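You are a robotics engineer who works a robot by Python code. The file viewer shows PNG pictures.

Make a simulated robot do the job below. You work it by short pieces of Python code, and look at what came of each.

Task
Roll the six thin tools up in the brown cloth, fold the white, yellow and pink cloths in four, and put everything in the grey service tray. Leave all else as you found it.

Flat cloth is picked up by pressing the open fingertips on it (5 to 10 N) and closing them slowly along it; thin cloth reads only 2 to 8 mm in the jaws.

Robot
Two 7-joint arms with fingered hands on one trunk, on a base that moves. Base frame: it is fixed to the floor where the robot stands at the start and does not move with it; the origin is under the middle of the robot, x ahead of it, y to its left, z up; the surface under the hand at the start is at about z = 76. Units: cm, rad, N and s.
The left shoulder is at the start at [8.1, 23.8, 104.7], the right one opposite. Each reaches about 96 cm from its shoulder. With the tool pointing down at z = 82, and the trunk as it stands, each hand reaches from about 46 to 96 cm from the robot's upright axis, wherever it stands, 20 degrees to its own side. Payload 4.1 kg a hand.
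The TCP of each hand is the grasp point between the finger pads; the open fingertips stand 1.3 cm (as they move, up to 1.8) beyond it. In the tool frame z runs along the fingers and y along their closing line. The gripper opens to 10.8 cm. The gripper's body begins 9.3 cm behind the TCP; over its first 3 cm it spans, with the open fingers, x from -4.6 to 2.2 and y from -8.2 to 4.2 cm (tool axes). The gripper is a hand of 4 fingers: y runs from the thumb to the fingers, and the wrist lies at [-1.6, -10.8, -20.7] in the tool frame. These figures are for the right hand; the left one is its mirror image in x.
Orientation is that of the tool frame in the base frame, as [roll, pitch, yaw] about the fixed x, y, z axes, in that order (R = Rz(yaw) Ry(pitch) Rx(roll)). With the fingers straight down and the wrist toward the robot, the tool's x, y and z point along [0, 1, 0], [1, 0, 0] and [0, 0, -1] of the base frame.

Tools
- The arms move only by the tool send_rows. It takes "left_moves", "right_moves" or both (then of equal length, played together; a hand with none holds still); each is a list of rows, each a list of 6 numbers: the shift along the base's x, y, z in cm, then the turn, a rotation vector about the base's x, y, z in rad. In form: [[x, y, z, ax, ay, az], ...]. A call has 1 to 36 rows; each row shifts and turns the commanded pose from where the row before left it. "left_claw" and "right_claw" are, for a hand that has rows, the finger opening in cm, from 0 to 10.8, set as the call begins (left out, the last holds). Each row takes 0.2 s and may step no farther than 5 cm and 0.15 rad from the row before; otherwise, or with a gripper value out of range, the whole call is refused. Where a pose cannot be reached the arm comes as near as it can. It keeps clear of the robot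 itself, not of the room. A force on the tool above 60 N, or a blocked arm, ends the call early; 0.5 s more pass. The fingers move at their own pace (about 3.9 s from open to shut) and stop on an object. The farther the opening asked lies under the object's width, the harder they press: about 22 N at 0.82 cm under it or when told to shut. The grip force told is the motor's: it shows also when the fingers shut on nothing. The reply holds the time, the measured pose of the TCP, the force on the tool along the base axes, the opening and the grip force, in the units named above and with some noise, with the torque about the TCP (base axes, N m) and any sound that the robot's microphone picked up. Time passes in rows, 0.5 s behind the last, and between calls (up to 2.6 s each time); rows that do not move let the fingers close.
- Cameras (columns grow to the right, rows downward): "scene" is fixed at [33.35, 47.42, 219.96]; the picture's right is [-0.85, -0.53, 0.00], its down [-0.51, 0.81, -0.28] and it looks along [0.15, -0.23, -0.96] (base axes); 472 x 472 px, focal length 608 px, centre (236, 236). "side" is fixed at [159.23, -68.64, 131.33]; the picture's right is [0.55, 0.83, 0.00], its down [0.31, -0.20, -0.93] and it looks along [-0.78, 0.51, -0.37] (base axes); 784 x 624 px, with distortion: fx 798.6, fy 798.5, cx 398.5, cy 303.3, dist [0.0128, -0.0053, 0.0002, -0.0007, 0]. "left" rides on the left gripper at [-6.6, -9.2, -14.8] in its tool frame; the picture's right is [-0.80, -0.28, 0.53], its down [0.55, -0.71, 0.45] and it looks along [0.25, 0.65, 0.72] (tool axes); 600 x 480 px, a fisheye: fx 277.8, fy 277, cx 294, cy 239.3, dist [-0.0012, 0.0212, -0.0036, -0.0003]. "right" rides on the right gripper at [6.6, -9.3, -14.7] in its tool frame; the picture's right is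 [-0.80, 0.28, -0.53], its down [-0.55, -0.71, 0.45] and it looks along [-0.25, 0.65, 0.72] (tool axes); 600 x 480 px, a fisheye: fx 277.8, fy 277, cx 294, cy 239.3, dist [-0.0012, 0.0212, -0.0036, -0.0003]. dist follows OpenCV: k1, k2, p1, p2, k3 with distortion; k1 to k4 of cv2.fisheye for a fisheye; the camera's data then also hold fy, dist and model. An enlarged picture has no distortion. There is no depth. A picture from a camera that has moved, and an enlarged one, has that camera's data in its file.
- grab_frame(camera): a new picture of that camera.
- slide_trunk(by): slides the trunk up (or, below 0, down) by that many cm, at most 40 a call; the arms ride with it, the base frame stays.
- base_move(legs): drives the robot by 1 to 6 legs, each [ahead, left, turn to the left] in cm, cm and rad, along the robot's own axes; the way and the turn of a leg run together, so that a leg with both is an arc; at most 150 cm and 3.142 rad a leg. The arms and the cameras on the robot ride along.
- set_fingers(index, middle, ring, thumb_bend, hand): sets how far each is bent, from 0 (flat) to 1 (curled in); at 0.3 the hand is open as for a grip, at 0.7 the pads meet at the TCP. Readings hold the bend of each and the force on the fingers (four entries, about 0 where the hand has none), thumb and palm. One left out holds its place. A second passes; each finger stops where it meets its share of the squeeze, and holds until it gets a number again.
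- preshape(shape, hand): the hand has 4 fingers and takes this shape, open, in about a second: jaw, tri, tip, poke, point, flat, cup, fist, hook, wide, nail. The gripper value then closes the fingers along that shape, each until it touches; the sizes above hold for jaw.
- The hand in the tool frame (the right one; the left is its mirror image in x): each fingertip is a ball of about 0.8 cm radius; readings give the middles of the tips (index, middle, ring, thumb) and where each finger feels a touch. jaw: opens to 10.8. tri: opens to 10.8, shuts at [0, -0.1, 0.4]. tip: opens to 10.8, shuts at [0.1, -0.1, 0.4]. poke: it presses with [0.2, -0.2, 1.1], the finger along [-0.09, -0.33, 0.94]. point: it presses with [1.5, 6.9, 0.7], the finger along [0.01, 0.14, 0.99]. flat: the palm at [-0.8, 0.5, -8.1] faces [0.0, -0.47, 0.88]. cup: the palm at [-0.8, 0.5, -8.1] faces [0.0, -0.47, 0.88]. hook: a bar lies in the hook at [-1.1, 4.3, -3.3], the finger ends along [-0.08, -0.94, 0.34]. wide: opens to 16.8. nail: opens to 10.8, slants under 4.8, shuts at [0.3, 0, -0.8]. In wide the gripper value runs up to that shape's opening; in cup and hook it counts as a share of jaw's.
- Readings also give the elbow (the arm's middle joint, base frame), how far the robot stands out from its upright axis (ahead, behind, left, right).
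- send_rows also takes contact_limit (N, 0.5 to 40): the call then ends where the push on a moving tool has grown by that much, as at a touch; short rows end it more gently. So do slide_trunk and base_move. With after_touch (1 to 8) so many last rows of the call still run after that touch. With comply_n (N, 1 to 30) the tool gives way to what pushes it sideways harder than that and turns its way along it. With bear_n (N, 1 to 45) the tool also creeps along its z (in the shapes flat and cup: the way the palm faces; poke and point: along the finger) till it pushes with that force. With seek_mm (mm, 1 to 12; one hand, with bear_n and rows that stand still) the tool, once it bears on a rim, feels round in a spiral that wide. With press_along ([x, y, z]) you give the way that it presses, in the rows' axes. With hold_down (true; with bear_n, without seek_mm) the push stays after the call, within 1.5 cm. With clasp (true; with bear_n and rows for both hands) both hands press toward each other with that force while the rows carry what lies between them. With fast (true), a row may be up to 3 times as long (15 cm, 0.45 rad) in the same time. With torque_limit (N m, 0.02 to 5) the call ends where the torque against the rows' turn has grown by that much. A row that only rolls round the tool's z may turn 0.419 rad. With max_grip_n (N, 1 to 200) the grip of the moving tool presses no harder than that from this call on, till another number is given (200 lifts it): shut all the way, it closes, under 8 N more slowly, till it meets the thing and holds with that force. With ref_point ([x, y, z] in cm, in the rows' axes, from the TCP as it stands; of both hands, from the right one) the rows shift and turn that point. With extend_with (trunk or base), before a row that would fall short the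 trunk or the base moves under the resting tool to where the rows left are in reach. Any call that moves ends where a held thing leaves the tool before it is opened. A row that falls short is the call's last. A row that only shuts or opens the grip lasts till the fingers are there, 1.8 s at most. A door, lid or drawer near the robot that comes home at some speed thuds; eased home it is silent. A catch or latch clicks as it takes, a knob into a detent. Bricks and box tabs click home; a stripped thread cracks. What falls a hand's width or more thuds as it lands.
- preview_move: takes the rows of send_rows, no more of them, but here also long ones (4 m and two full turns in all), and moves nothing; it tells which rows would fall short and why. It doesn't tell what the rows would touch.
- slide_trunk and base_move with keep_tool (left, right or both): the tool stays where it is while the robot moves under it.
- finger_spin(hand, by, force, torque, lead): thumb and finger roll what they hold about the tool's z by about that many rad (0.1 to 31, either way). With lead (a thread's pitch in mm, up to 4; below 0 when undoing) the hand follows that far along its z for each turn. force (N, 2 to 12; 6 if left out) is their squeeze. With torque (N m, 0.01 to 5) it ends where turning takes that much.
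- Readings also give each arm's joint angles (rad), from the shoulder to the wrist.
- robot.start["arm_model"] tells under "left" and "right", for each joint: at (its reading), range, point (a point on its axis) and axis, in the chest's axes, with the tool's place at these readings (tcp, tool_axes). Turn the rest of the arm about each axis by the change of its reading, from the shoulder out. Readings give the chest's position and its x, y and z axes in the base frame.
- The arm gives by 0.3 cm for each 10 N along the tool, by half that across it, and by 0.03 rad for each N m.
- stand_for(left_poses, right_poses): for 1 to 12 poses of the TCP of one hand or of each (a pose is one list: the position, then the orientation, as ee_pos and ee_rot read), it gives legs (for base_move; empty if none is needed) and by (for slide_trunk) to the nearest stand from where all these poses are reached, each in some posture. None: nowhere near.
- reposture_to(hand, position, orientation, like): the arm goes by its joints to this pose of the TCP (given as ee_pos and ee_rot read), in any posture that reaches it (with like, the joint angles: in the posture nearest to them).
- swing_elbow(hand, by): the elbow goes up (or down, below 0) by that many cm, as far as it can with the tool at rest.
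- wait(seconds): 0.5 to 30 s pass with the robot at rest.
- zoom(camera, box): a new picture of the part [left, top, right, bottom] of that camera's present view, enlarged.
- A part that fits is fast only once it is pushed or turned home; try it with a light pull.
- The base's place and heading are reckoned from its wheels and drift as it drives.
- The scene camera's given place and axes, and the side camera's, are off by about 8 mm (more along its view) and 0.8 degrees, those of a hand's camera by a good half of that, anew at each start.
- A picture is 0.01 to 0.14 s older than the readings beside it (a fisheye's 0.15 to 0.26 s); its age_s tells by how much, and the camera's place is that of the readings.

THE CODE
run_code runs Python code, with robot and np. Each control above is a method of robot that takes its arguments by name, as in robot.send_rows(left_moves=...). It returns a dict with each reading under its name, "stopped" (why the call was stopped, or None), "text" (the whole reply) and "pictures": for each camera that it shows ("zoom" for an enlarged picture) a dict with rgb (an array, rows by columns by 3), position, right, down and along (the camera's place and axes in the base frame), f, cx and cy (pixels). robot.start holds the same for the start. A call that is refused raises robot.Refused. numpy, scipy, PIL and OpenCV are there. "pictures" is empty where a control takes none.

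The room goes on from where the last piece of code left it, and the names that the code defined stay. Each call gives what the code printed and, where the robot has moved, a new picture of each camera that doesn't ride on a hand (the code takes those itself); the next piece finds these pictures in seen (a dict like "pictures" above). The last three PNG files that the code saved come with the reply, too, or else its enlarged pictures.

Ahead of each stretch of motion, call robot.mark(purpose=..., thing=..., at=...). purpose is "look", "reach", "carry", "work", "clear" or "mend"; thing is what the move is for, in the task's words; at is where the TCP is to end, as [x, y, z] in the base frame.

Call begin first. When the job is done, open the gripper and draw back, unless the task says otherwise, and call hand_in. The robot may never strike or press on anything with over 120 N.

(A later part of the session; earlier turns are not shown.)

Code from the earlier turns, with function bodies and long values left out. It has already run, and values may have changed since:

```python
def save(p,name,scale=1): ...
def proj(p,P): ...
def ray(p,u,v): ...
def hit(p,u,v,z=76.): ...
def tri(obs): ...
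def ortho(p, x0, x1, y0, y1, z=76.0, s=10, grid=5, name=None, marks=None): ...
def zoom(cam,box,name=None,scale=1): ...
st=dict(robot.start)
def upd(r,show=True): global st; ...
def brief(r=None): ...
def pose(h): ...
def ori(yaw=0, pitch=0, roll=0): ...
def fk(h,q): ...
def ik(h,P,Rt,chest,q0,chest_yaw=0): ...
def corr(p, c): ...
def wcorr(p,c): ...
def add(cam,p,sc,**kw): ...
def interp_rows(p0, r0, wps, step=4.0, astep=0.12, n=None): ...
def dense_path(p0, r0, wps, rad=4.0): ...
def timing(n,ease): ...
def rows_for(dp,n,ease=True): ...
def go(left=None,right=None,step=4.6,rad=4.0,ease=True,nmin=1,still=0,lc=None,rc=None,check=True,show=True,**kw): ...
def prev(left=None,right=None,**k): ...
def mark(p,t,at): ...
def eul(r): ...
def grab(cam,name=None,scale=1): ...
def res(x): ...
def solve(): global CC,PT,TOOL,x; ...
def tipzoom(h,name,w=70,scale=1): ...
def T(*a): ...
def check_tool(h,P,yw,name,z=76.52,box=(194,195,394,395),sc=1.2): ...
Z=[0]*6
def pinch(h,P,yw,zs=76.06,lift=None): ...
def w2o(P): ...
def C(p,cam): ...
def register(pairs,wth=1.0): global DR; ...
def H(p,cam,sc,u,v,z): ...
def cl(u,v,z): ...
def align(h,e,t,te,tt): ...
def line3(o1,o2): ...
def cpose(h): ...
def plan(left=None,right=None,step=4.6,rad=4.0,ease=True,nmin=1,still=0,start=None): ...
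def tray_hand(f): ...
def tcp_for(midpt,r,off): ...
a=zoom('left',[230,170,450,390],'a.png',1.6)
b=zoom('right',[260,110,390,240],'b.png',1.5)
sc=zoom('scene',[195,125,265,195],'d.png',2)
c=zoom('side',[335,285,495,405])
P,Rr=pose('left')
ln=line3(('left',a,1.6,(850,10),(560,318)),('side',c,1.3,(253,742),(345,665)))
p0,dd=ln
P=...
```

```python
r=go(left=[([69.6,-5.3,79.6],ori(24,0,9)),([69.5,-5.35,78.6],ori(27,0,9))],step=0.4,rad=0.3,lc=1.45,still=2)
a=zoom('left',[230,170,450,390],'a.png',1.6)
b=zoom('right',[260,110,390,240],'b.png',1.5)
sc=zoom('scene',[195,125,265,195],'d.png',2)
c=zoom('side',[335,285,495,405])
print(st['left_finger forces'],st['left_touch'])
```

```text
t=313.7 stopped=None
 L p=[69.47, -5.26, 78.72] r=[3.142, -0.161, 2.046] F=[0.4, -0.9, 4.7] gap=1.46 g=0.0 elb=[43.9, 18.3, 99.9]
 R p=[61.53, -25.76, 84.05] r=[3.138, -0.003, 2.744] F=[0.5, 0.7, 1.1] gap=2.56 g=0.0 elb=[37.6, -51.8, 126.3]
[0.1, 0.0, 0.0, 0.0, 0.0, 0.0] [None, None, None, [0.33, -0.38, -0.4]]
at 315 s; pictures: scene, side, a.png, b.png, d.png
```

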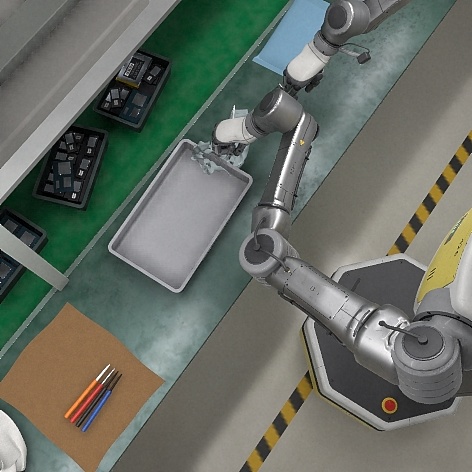

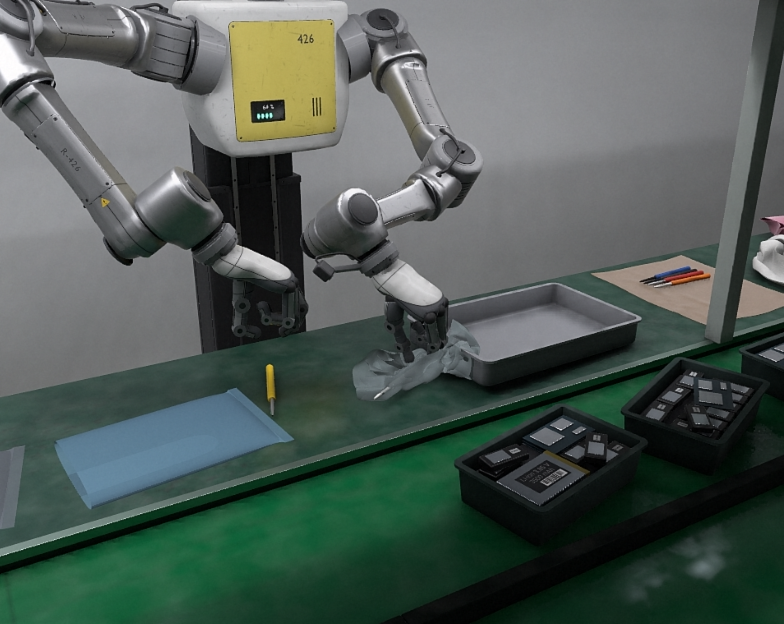

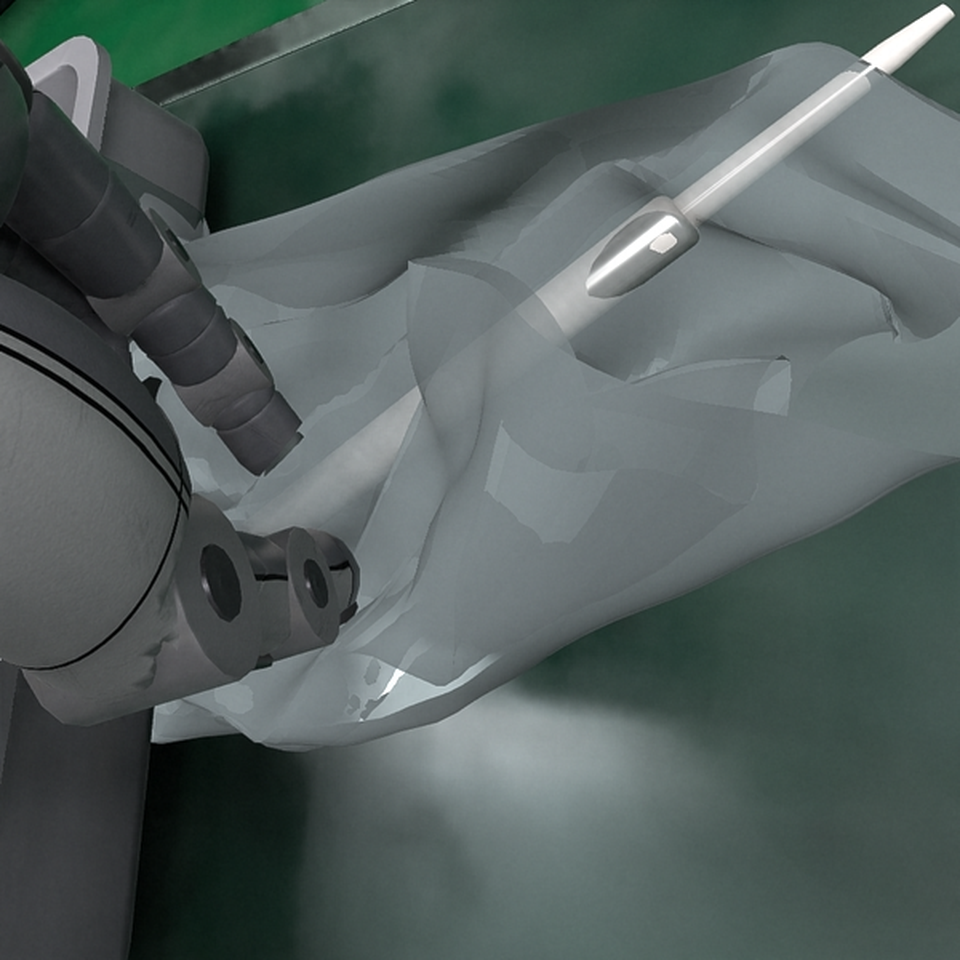

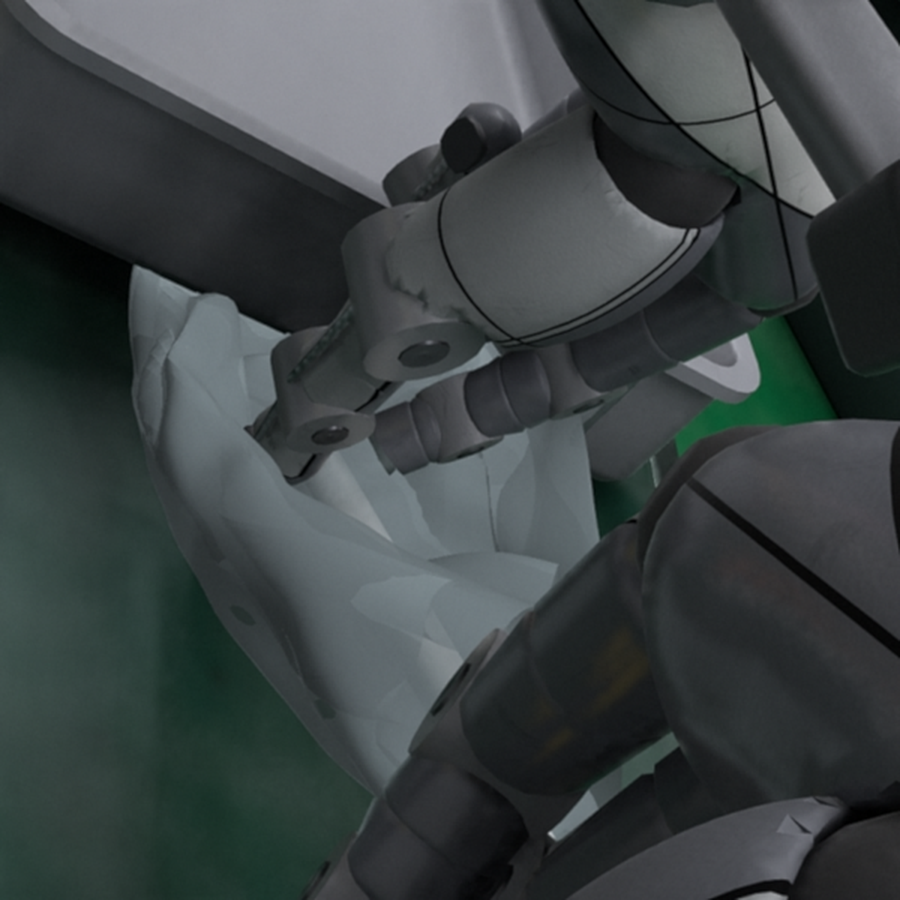

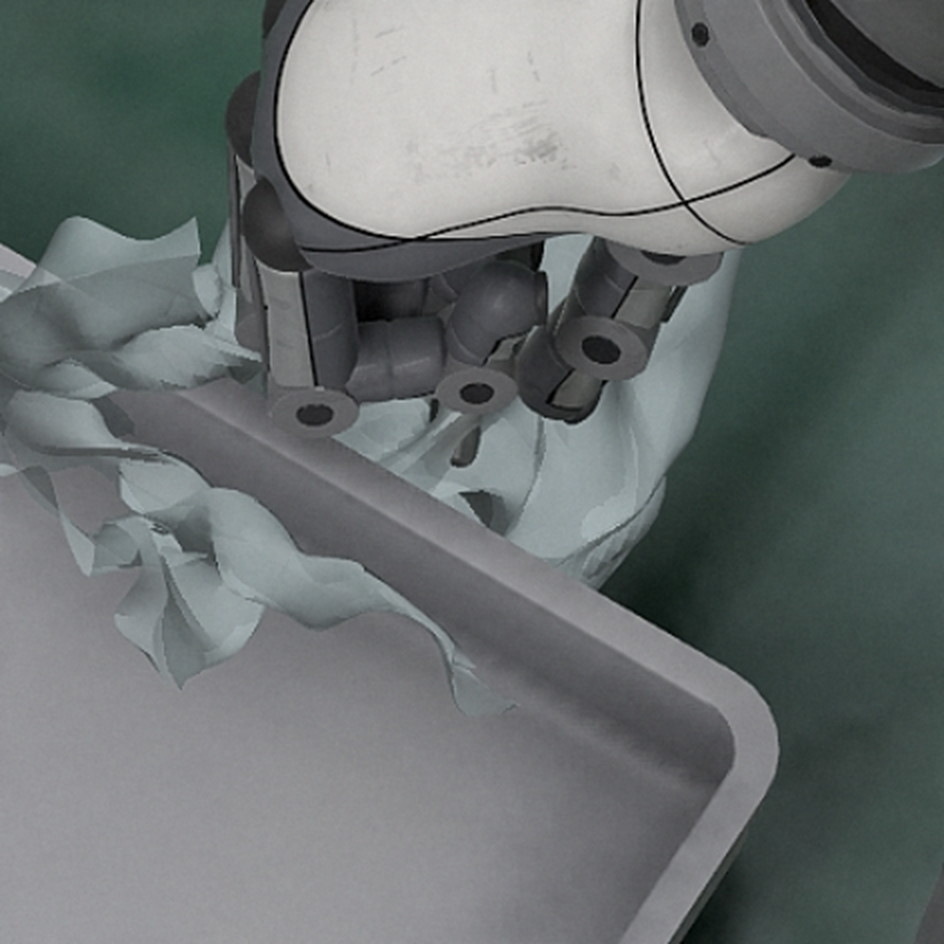

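```python
save(c,'c.png',1.3)
ln=line3(('left',a,1.6,(945,12),(290,505)),('right',b,1.5,(335,480),(440,660)))
print(ln)
P,Rr=pose('left')
for t in st['left_fingertips']: print((P+Rr.apply(t)).round(2))
for z in (77,77.5,78,78.5):
    print(z,H(sc,'scene',2,455,468,z).round(2),H(a,'left',1.6,290,505,z).round(2),H(b,'right',1.5,335,480,z).round(2))
```

```text
plane angle 21.0
(array([ 72.92775268, -11.59013992,  77.91638972]), array([-0.43455084,  0.89871521, -0.05896221]))
[70.76 -4.68 78.32]
[68.97 -5.38 83.78]
[68.06 -4.04 85.  ]
[68.09 -5.86 78.35]
77 [68.77 -3.54 77.  ] [69.68 -4.23 77.  ] [70.28 -4.64 77.  ]
77.5 [68.65 -3.37 77.5 ] [69.55 -4.66 77.5 ] [69.87 -5.26 77.5 ]
78 [68.52 -3.19 78.  ] [69.41 -5.08 78.  ] [69.46 -5.88 78.  ]
78.5 [68.4  -3.01 78.5 ] [69.27 -5.5  78.5 ] [69.04 -6.5  78.5 ]
at 315 s; pictures: c.png
```

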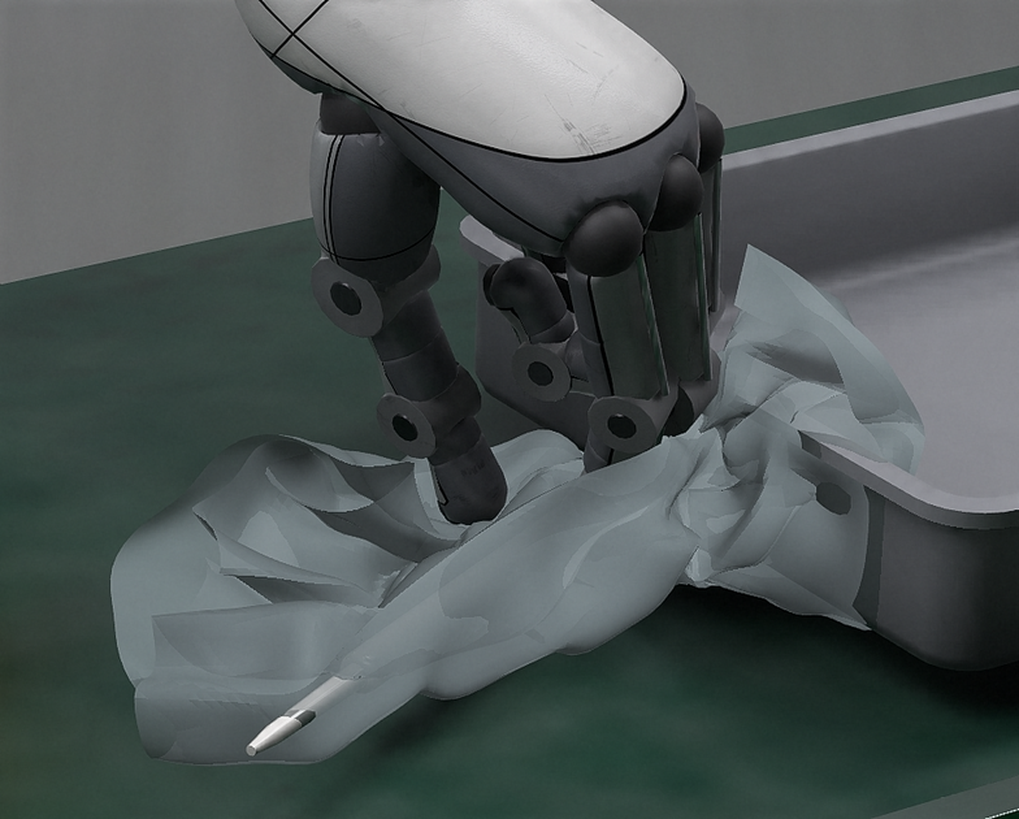

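```python
r=robot.send_rows(left_moves=[[0.03,-0.05,-0.2,0,0,0],[0,0,-0.15,0,0,0]]); upd(r)
r=robot.send_rows(left_moves=[Z]*6,left_claw=0,max_grip_n=7); upd(r)
print(st['left_finger forces'],st['left_touch'],st['left_fingertips'])
a=zoom('left',[230,170,450,390],'a.png',1.6)
b=zoom('right',[260,110,390,240],'b.png',1.5)
c=zoom('side',[335,285,495,405],'c.png',1.3)
```

```text
t=318.4 stopped=None
 L p=[69.51, -5.35, 78.42] r=[3.142, -0.161, 2.046] F=[0.1, -1.3, 4.3] gap=1.61 g=9.6 elb=[43.8, 18.1, 99.9]
 R p=[61.52, -25.76, 84.07] r=[3.138, -0.003, 2.744] F=[0.5, 0.7, 1.1] gap=2.56 g=0.1 elb=[37.6, -51.8, 126.3]
t=320.1 stopped=None
 L p=[69.52, -5.33, 78.38] r=[3.142, -0.161, 2.046] F=[0.4, -0.9, 4.4] gap=1.36 g=6.5 elb=[43.8, 18.2, 99.8]
 R p=[61.53, -25.75, 84.07] r=[3.138, -0.003, 2.744] F=[0.5, 0.8, 1.1] gap=2.56 g=0.0 elb=[37.6, -51.8, 126.3]
[0.0, 0.0, 0.0, 0.1, 0.0, 0.0] [None, None, None, [0.33, -0.38, -0.4]] [[-0.23, 0.88, 0.27], [0.84, -0.26, -6.28], [2.79, -0.43, -7.11], [-0.06, -0.78, 0.11]]
at 321 s; pictures: scene, side, a.png, b.png, c.png
```

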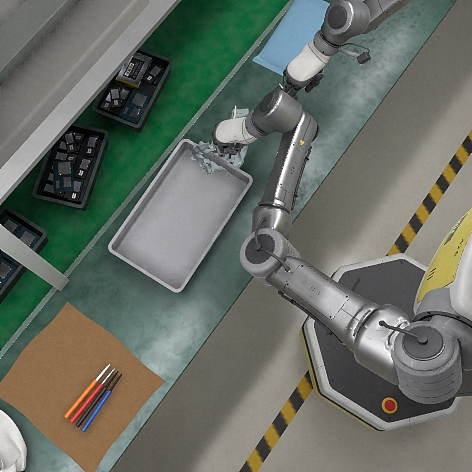

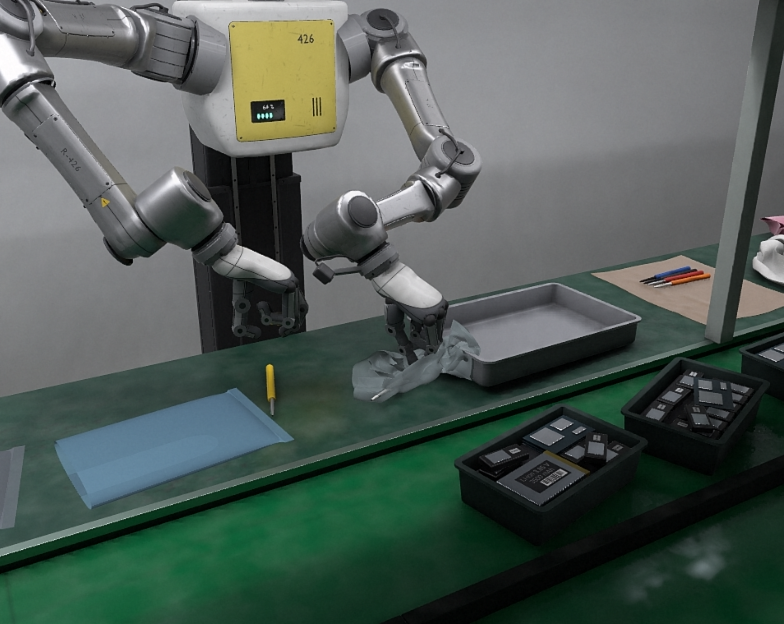

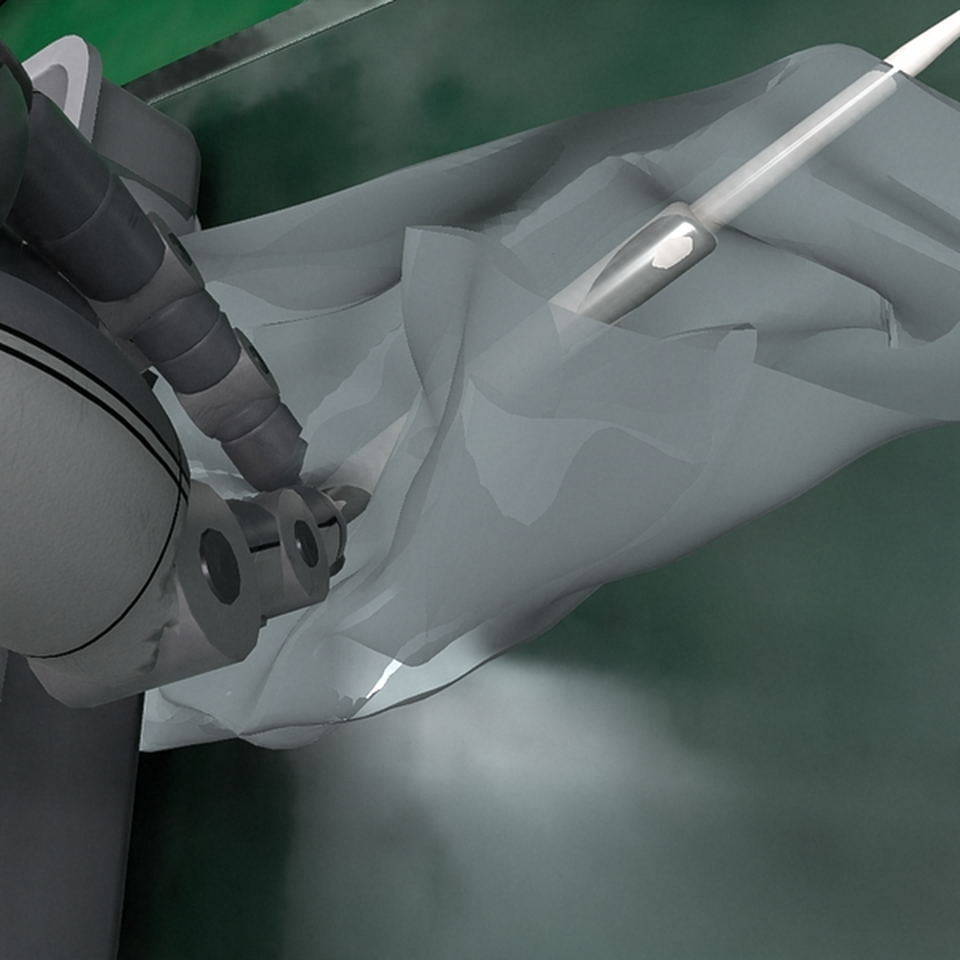

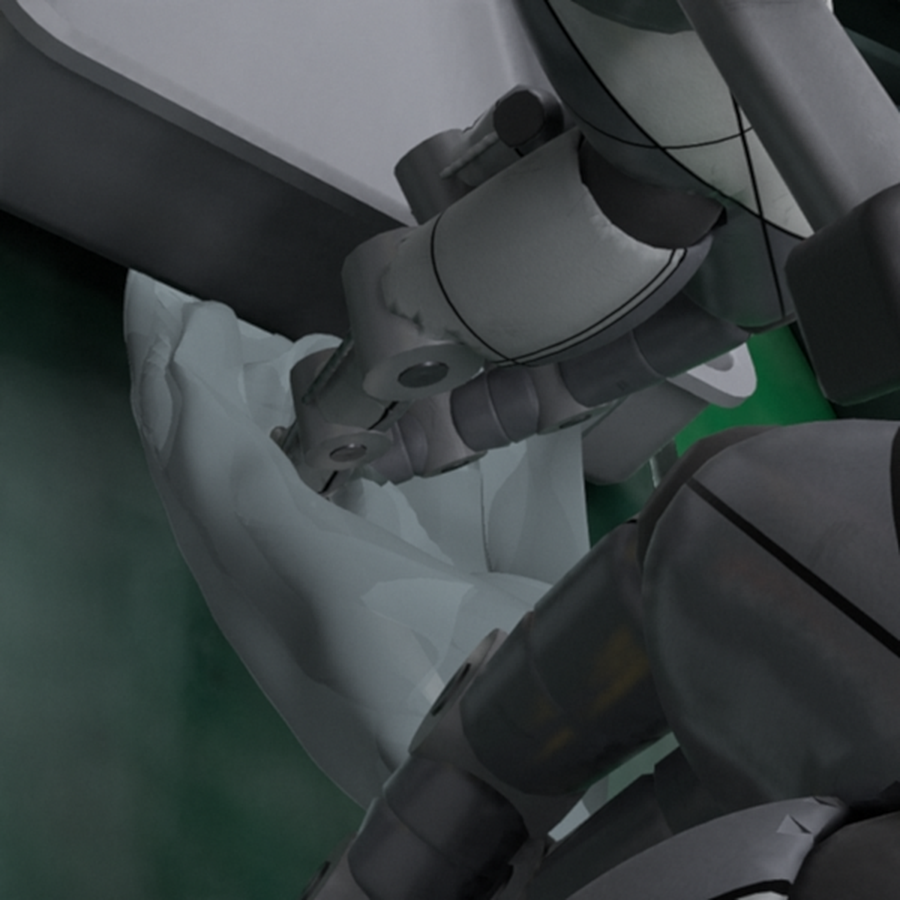

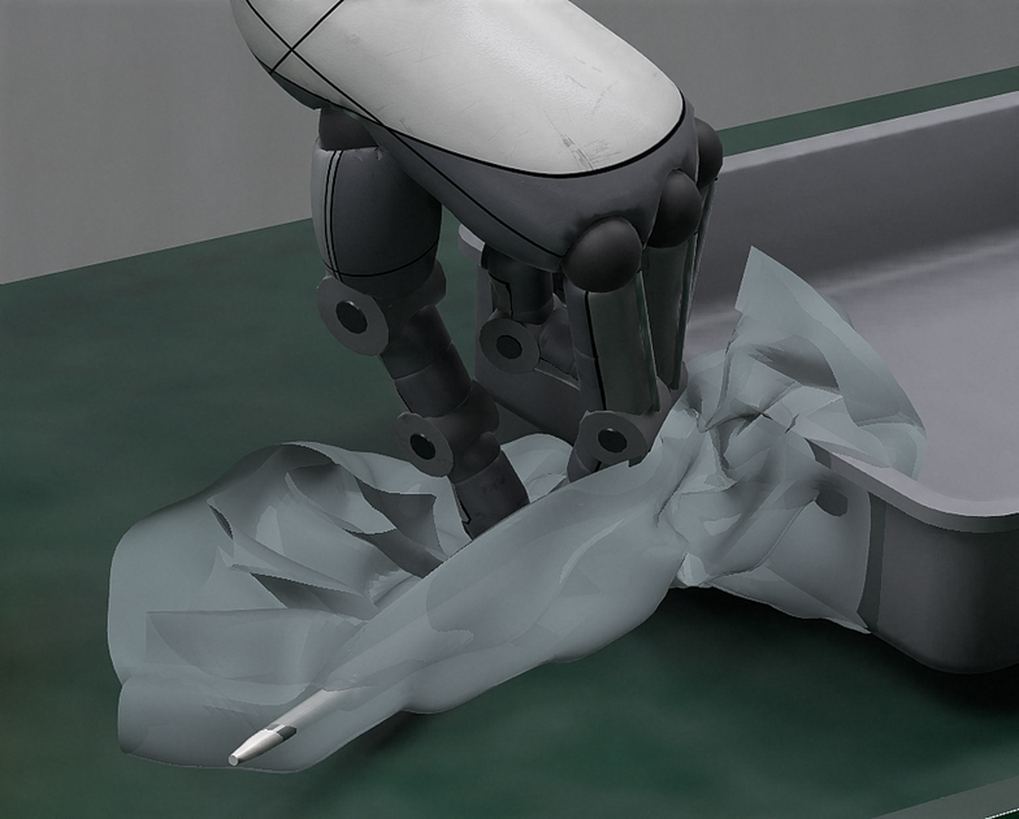

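```python
print(T(('left',a,1.6,897,62),('side',c,1.3,283,731)))
ln=line3(('left',a,1.6,(950,27),(600,295)),('side',c,1.3,(235,760),(330,695)))
print(ln)
p0,dd=ln
sc=zoom('scene',[195,125,265,195],'d.png',2)
for s in np.arange(-6,12,2):
    P=p0+dd*s
    print(s,P.round(2),(np.array(proj(C(a,'left'),P))*1.6).round(0),(np.array(proj(C(c,'side'),P))*1.3).round(0),(np.array(proj(C(sc,'scene'),P))*2).round(0))
for z in (76.5,77,77.5,78):
    print(z,H(a,'left',1.6,350,492,z).round(2))
print(st['left_bend'],st['left_mean force'])
a2=zoom('left',[260,260,350,350],'a2.png',1.6)
```

```text
(array([ 75.09, -15.88,  77.91]), array([0.31, 0.31]))
plane angle 79.0
(array([ 72.6537255 , -11.58516702,  77.41444909]), array([-0.453068  ,  0.88967216, -0.05668184]))
-6 [ 75.37 -16.92  77.75] [956.  23.] [235. 760.] [ 552. -257.]
-4 [ 74.47 -15.14  77.64] [828. 120.] [283. 727.] [ 541. -161.]
-2 [ 73.56 -13.36  77.53] [714. 208.] [330. 695.] [529. -65.]
0 [ 72.65 -11.59  77.41] [611. 286.] [376. 664.] [518.  32.]
2 [71.75 -9.81 77.3 ] [518. 358.] [420. 633.] [506. 129.]
4 [70.84 -8.03 77.19] [433. 423.] [463. 604.] [494. 227.]
6 [69.94 -6.25 77.07] [356. 482.] [505. 575.] [483. 325.]
8 [69.03 -4.47 76.96] [285. 536.] [546. 547.] [471. 424.]
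10 [68.12 -2.69 76.85] [220. 586.] [586. 520.] [459. 524.]
76.5 [69.91 -5.68 76.5 ]
77 [69.77 -6.06 77.  ]
77.5 [69.63 -6.43 77.5 ]
78 [69.49 -6.81 78.  ]
[0.7, 1.0, 1.0, 0.67] [0.37, -1.02, 4.51]
at 324 s; pictures: d.png, a2.png
```

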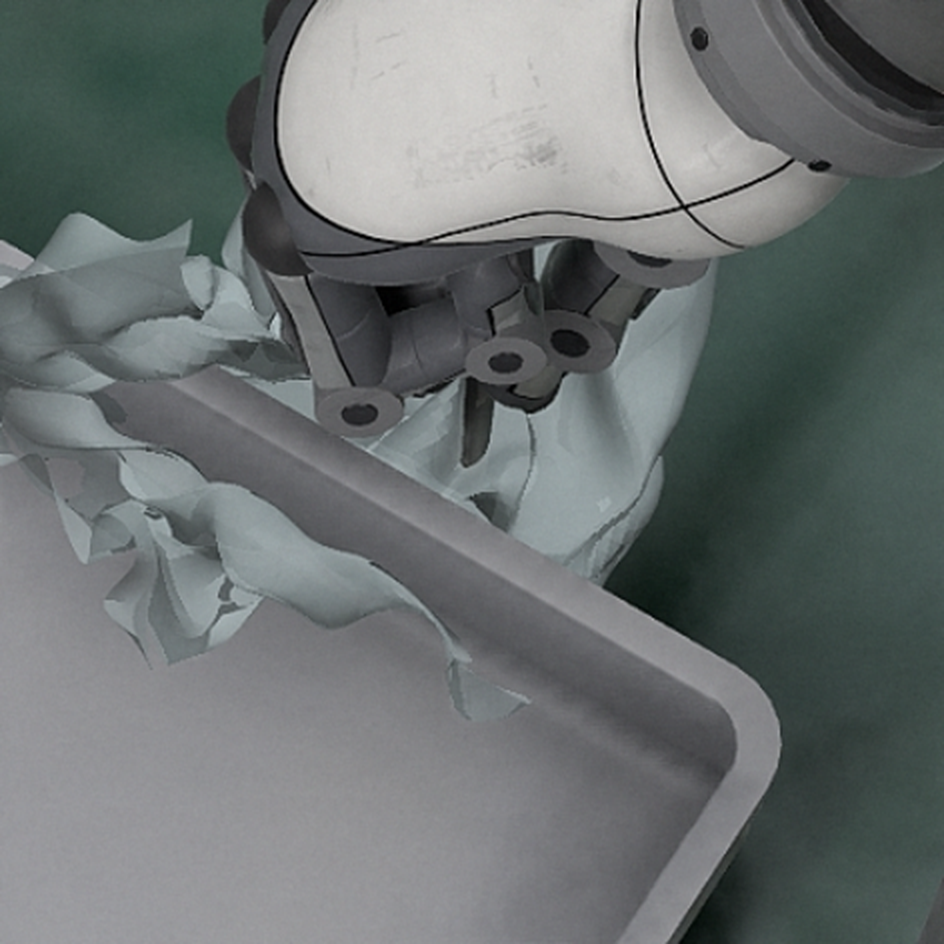

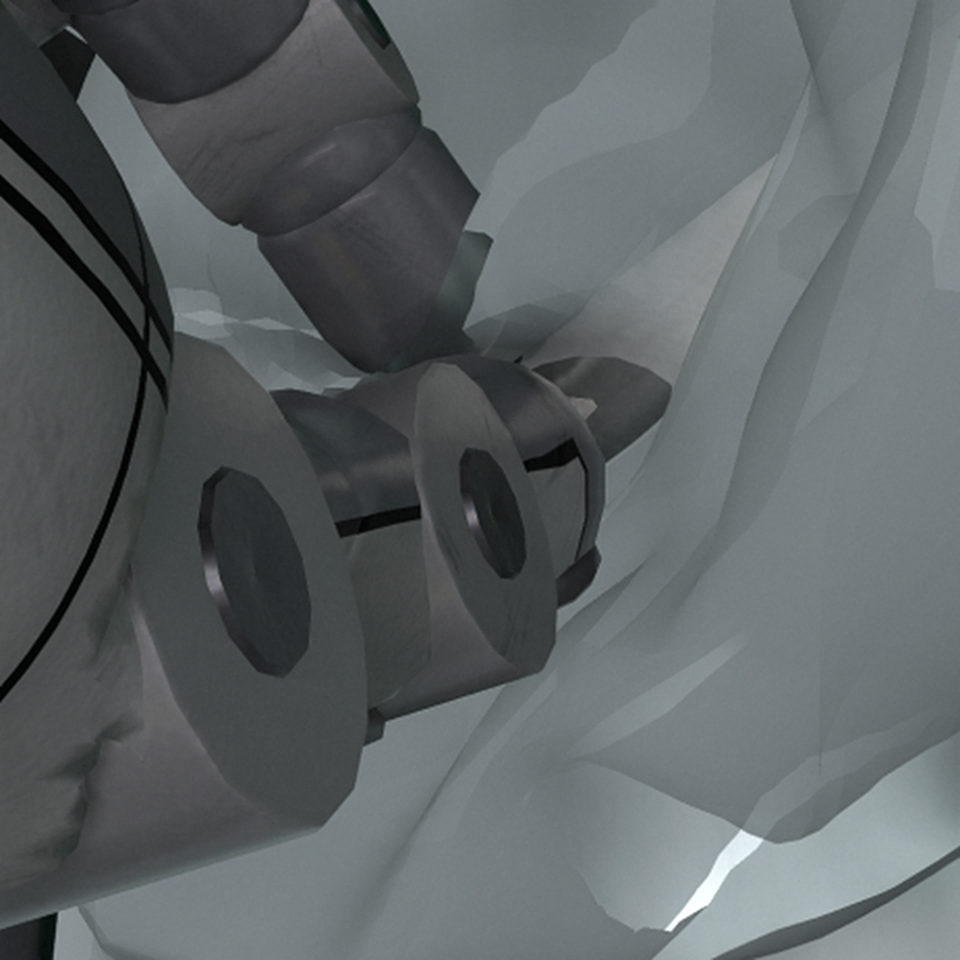

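```python
r=robot.send_rows(left_moves=[Z]*3,left_claw=1.45); upd(r)
r=go(left=[([69.75,-5.9,77.35],ori(27,0,13))],step=0.3,still=2)
print(st['left_finger forces'],st['left_touch'],st['left_fingertips'],st['left_mean force'])
a=zoom('left',[230,170,450,390],'a.png',1.6)
a2=zoom('left',[260,260,350,350],'a2.png',1.6)
c=zoom('side',[335,285,495,405],'c.png',1.3)
```

```text
t=327.8 stopped=None
 L p=[69.51, -5.37, 78.32] r=[3.142, -0.161, 2.044] F=[0.2, -2.0, 2.8] gap=1.46 g=0.1 elb=[43.8, 18.2, 99.8]
 R p=[61.53, -25.76, 84.06] r=[3.138, -0.003, 2.744] F=[0.5, 0.8, 1.2] gap=2.56 g=0.0 elb=[37.6, -51.9, 126.4]
t=329.8 stopped=None
 L p=[69.76, -5.79, 77.68] r=[-3.138, -0.218, 2.043] F=[-1.6, 2.4, 12.8] gap=1.31 g=2.9 elb=[43.7, 16.0, 100.5]
 R p=[61.49, -25.74, 84.09] r=[3.138, -0.003, 2.744] F=[0.4, 0.9, 1.2] gap=2.56 g=0.0 elb=[37.6, -51.8, 126.3]
[0.1, 0.0, 0.0, 0.0, 0.1, 0.0] [None, None, None, [0.33, -0.38, -0.4]] [[-0.14, 0.97, 0.29], [0.92, -0.31, -5.76], [2.71, -0.7, -6.67], [0.05, -1.35, 0.17]] [-2.55, 2.75, 12.97]
at 331 s; pictures: scene, side, a.png, a2.png, c.png
```

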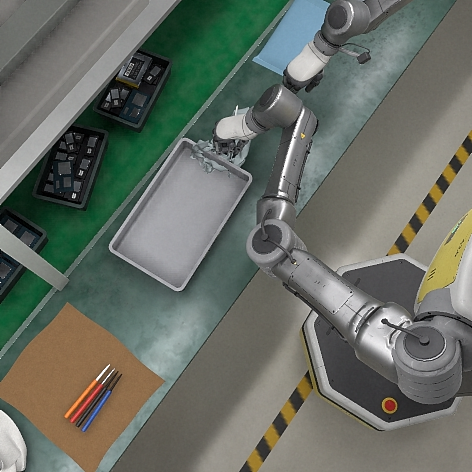

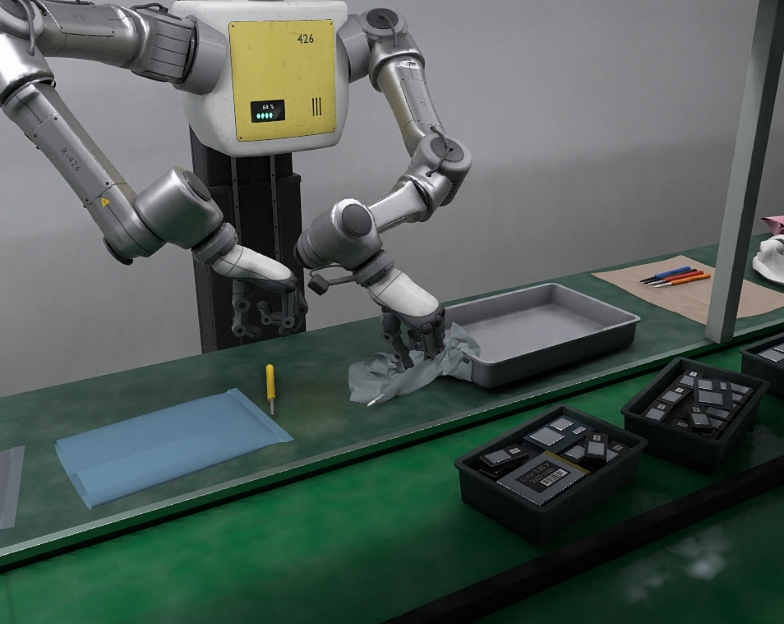

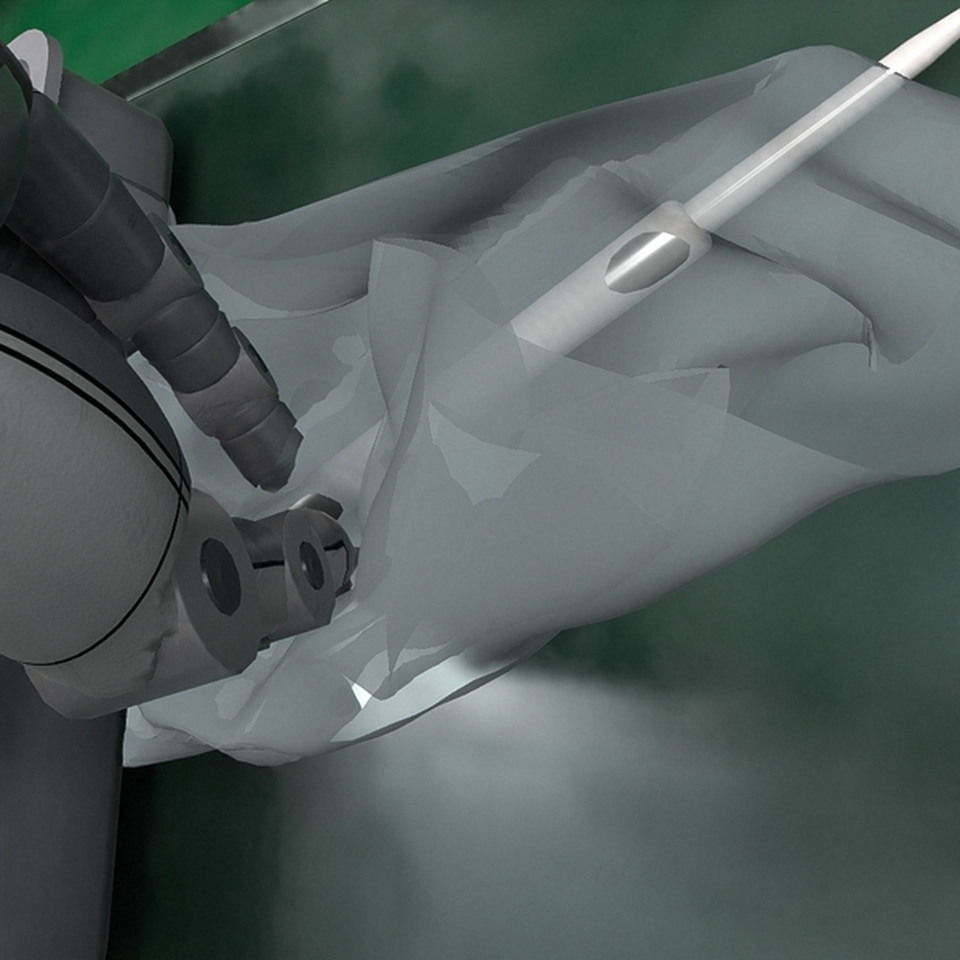

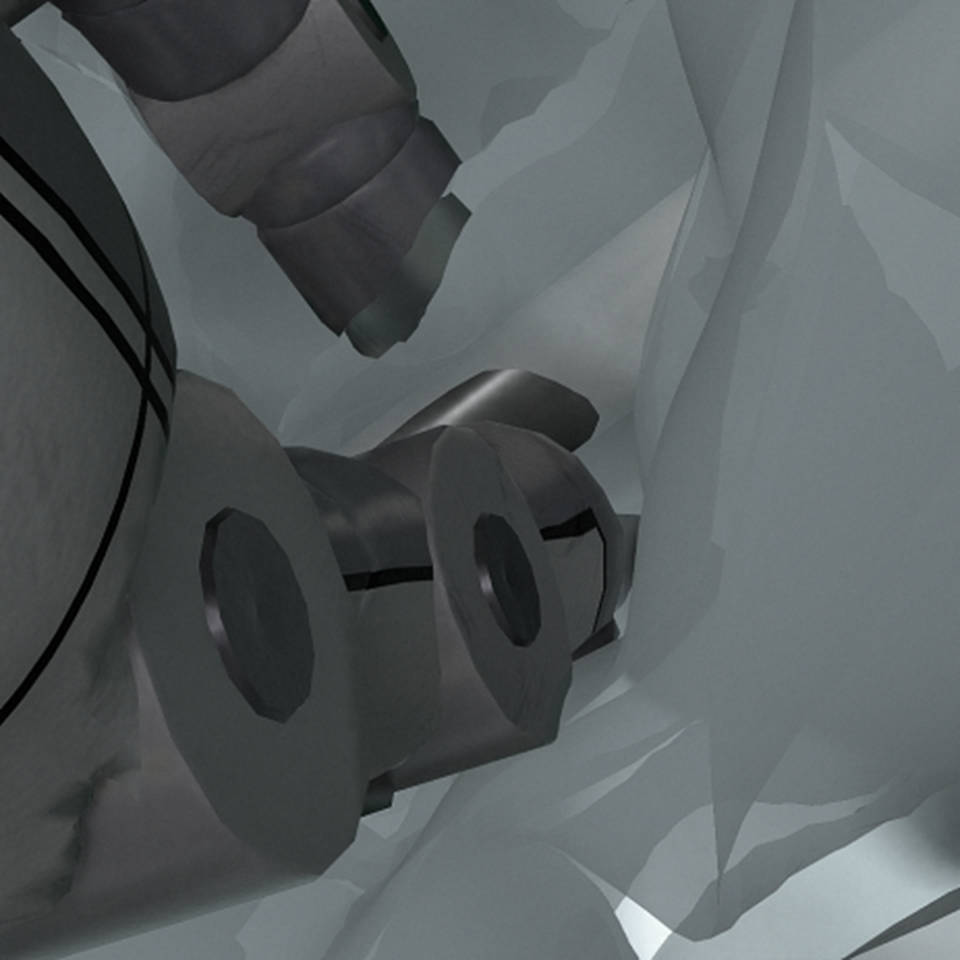

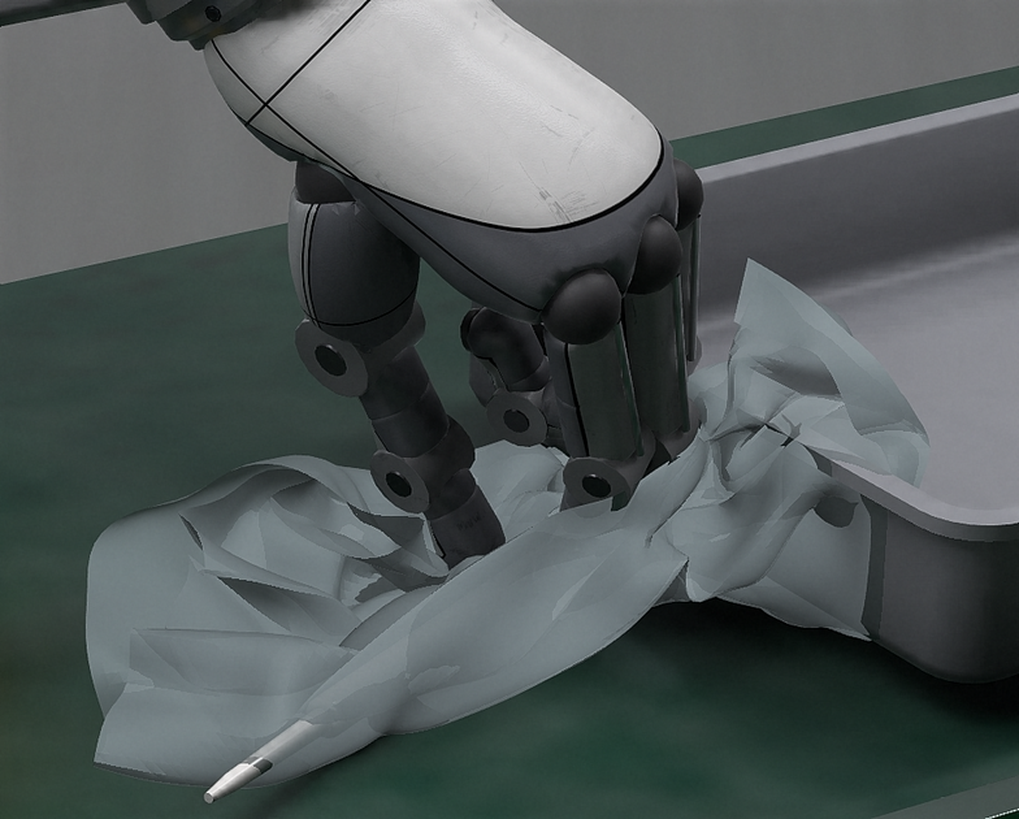

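```python
ln=line3(('left',a,1.6,(950,27),(540,338)),('side',c,1.3,(210,797),(305,728)))
print(ln)
p0,dd=ln
P,Rr=pose('left')
for s in np.arange(-6,10,2):
    Q=p0+dd*s
    print(s,Q.round(2),Rr.inv().apply(Q-P).round(2),(np.array(proj(C(a2,'left'),Q))*1.6).round(0))
for t in st['left_fingertips']: print((P+Rr.apply(t)).round(2),(np.array(proj(C(a2,'left'),P+Rr.apply(t)))*1.6).round(0))
sc=zoom('scene',[205,135,255,185],'d.png',2)
b=zoom('right',[280,140,360,220],'b.png',1.5)
```

```text
plane angle 77.0
(array([ 72.4774441 , -11.85545038,  76.81666923]), array([-0.43704102,  0.89928712, -0.0166681 ]))
-6 [ 75.1  -17.25  76.92] [-12.5   -0.46  -1.99] [2237. -885.]
-4 [ 74.23 -15.45  76.88] [-10.56  -0.42  -1.52] [1876. -612.]
-2 [ 73.35 -13.65  76.85] [-8.61 -0.38 -1.06] [1555. -369.]
0 [ 72.48 -11.86  76.82] [-6.67 -0.34 -0.59] [1269. -152.]
2 [ 71.6  -10.06  76.78] [-4.72 -0.3  -0.13] [1011.   43.]
4 [70.73 -8.26 76.75] [-2.78 -0.26  0.34] [779. 220.]
6 [69.86 -6.46 76.72] [-0.83 -0.22  0.8 ] [568. 380.]
8 [68.98 -4.66 76.68] [ 1.11 -0.18  1.27] [375. 525.]
[70.66 -5.41 77.36] [399. 263.]
[69.66 -6.23 83.5 ] [-295.  187.]
[68.61 -5.03 84.78] [-669.  363.]
[68.52 -6.33 77.53] [466. 564.]
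at 334 s; pictures: d.png, b.png
```

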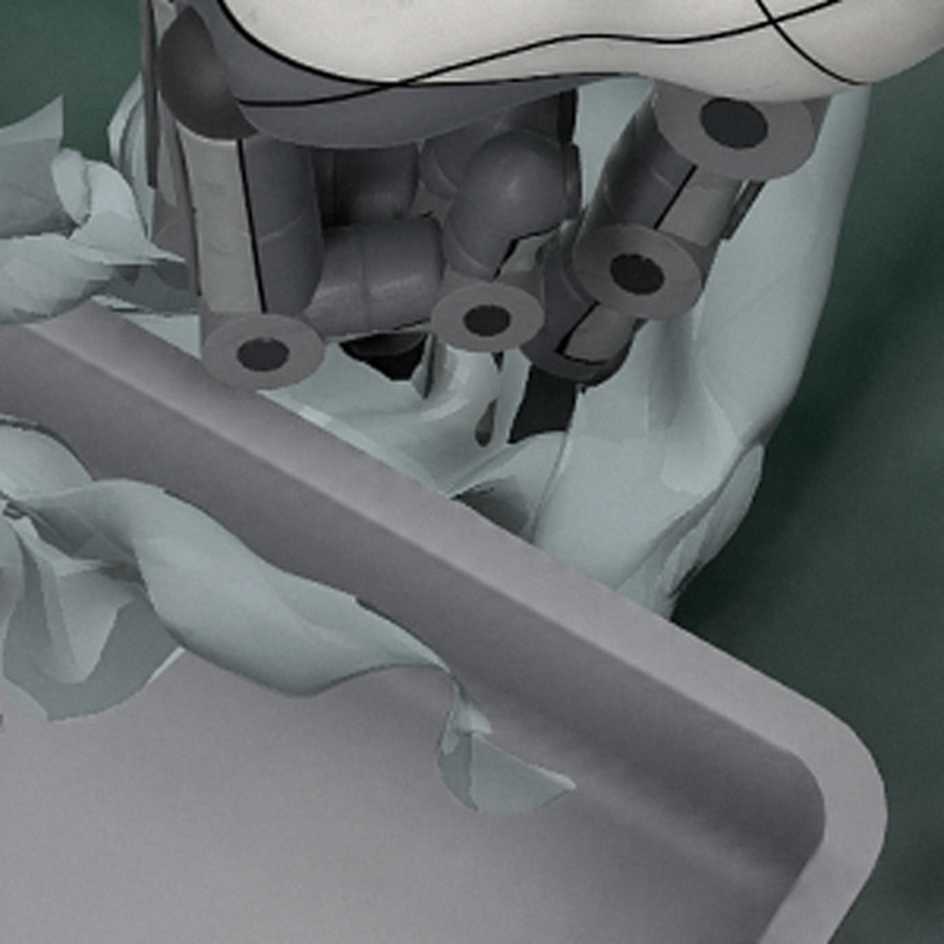

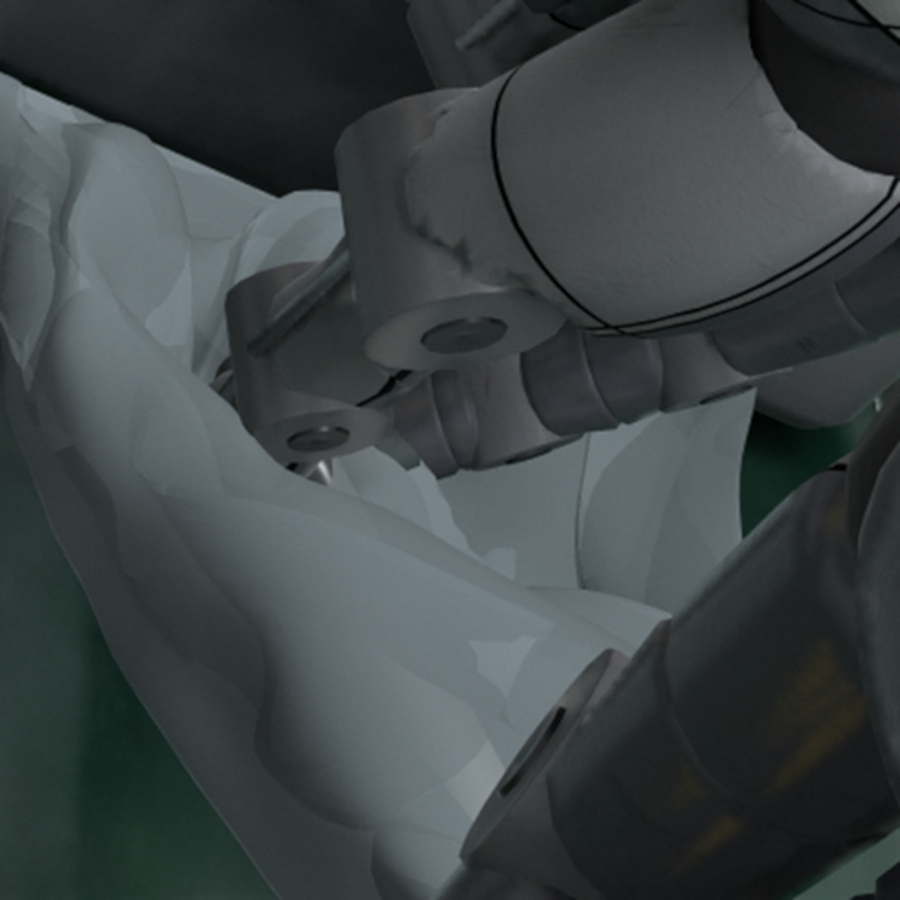

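```python
r=robot.send_rows(left_moves=[Z]*6,left_claw=0,max_grip_n=7); upd(r)
print(st['left_finger forces'],r.get('left_touch'),st['left_fingertips'],st['left_mean force'])
a=zoom('left',[230,170,450,390],'a.png',1.6)
a2=zoom('left',[260,260,350,350],'a2.png',1.6)
sc=zoom('scene',[205,135,255,185],'d.png',2)
```

```text
t=338.2 stopped=None
 L p=[69.79, -5.8, 77.64] r=[-3.138, -0.218, 2.043] F=[-0.3, 1.6, 11.1] gap=0.91 g=4.9 elb=[43.7, 16.0, 100.4]
 R p=[61.49, -25.74, 84.09] r=[3.138, -0.003, 2.744] F=[0.3, 0.9, 1.2] gap=2.56 g=0.0 elb=[37.6, -51.8, 126.3]
[0.6, 0.0, 0.1, 0.1, 0.0, 0.1] [[-0.21, 0.38, 0.7], None, None, None] [[-0.24, 1.04, 0.4], [0.89, -0.29, -6.05], [2.74, -0.59, -6.79], [-0.17, -1.13, 0.31]] [0.18, 0.92, 11.19]
at 339 s; pictures: scene, side, a.png, a2.png, d.png
```

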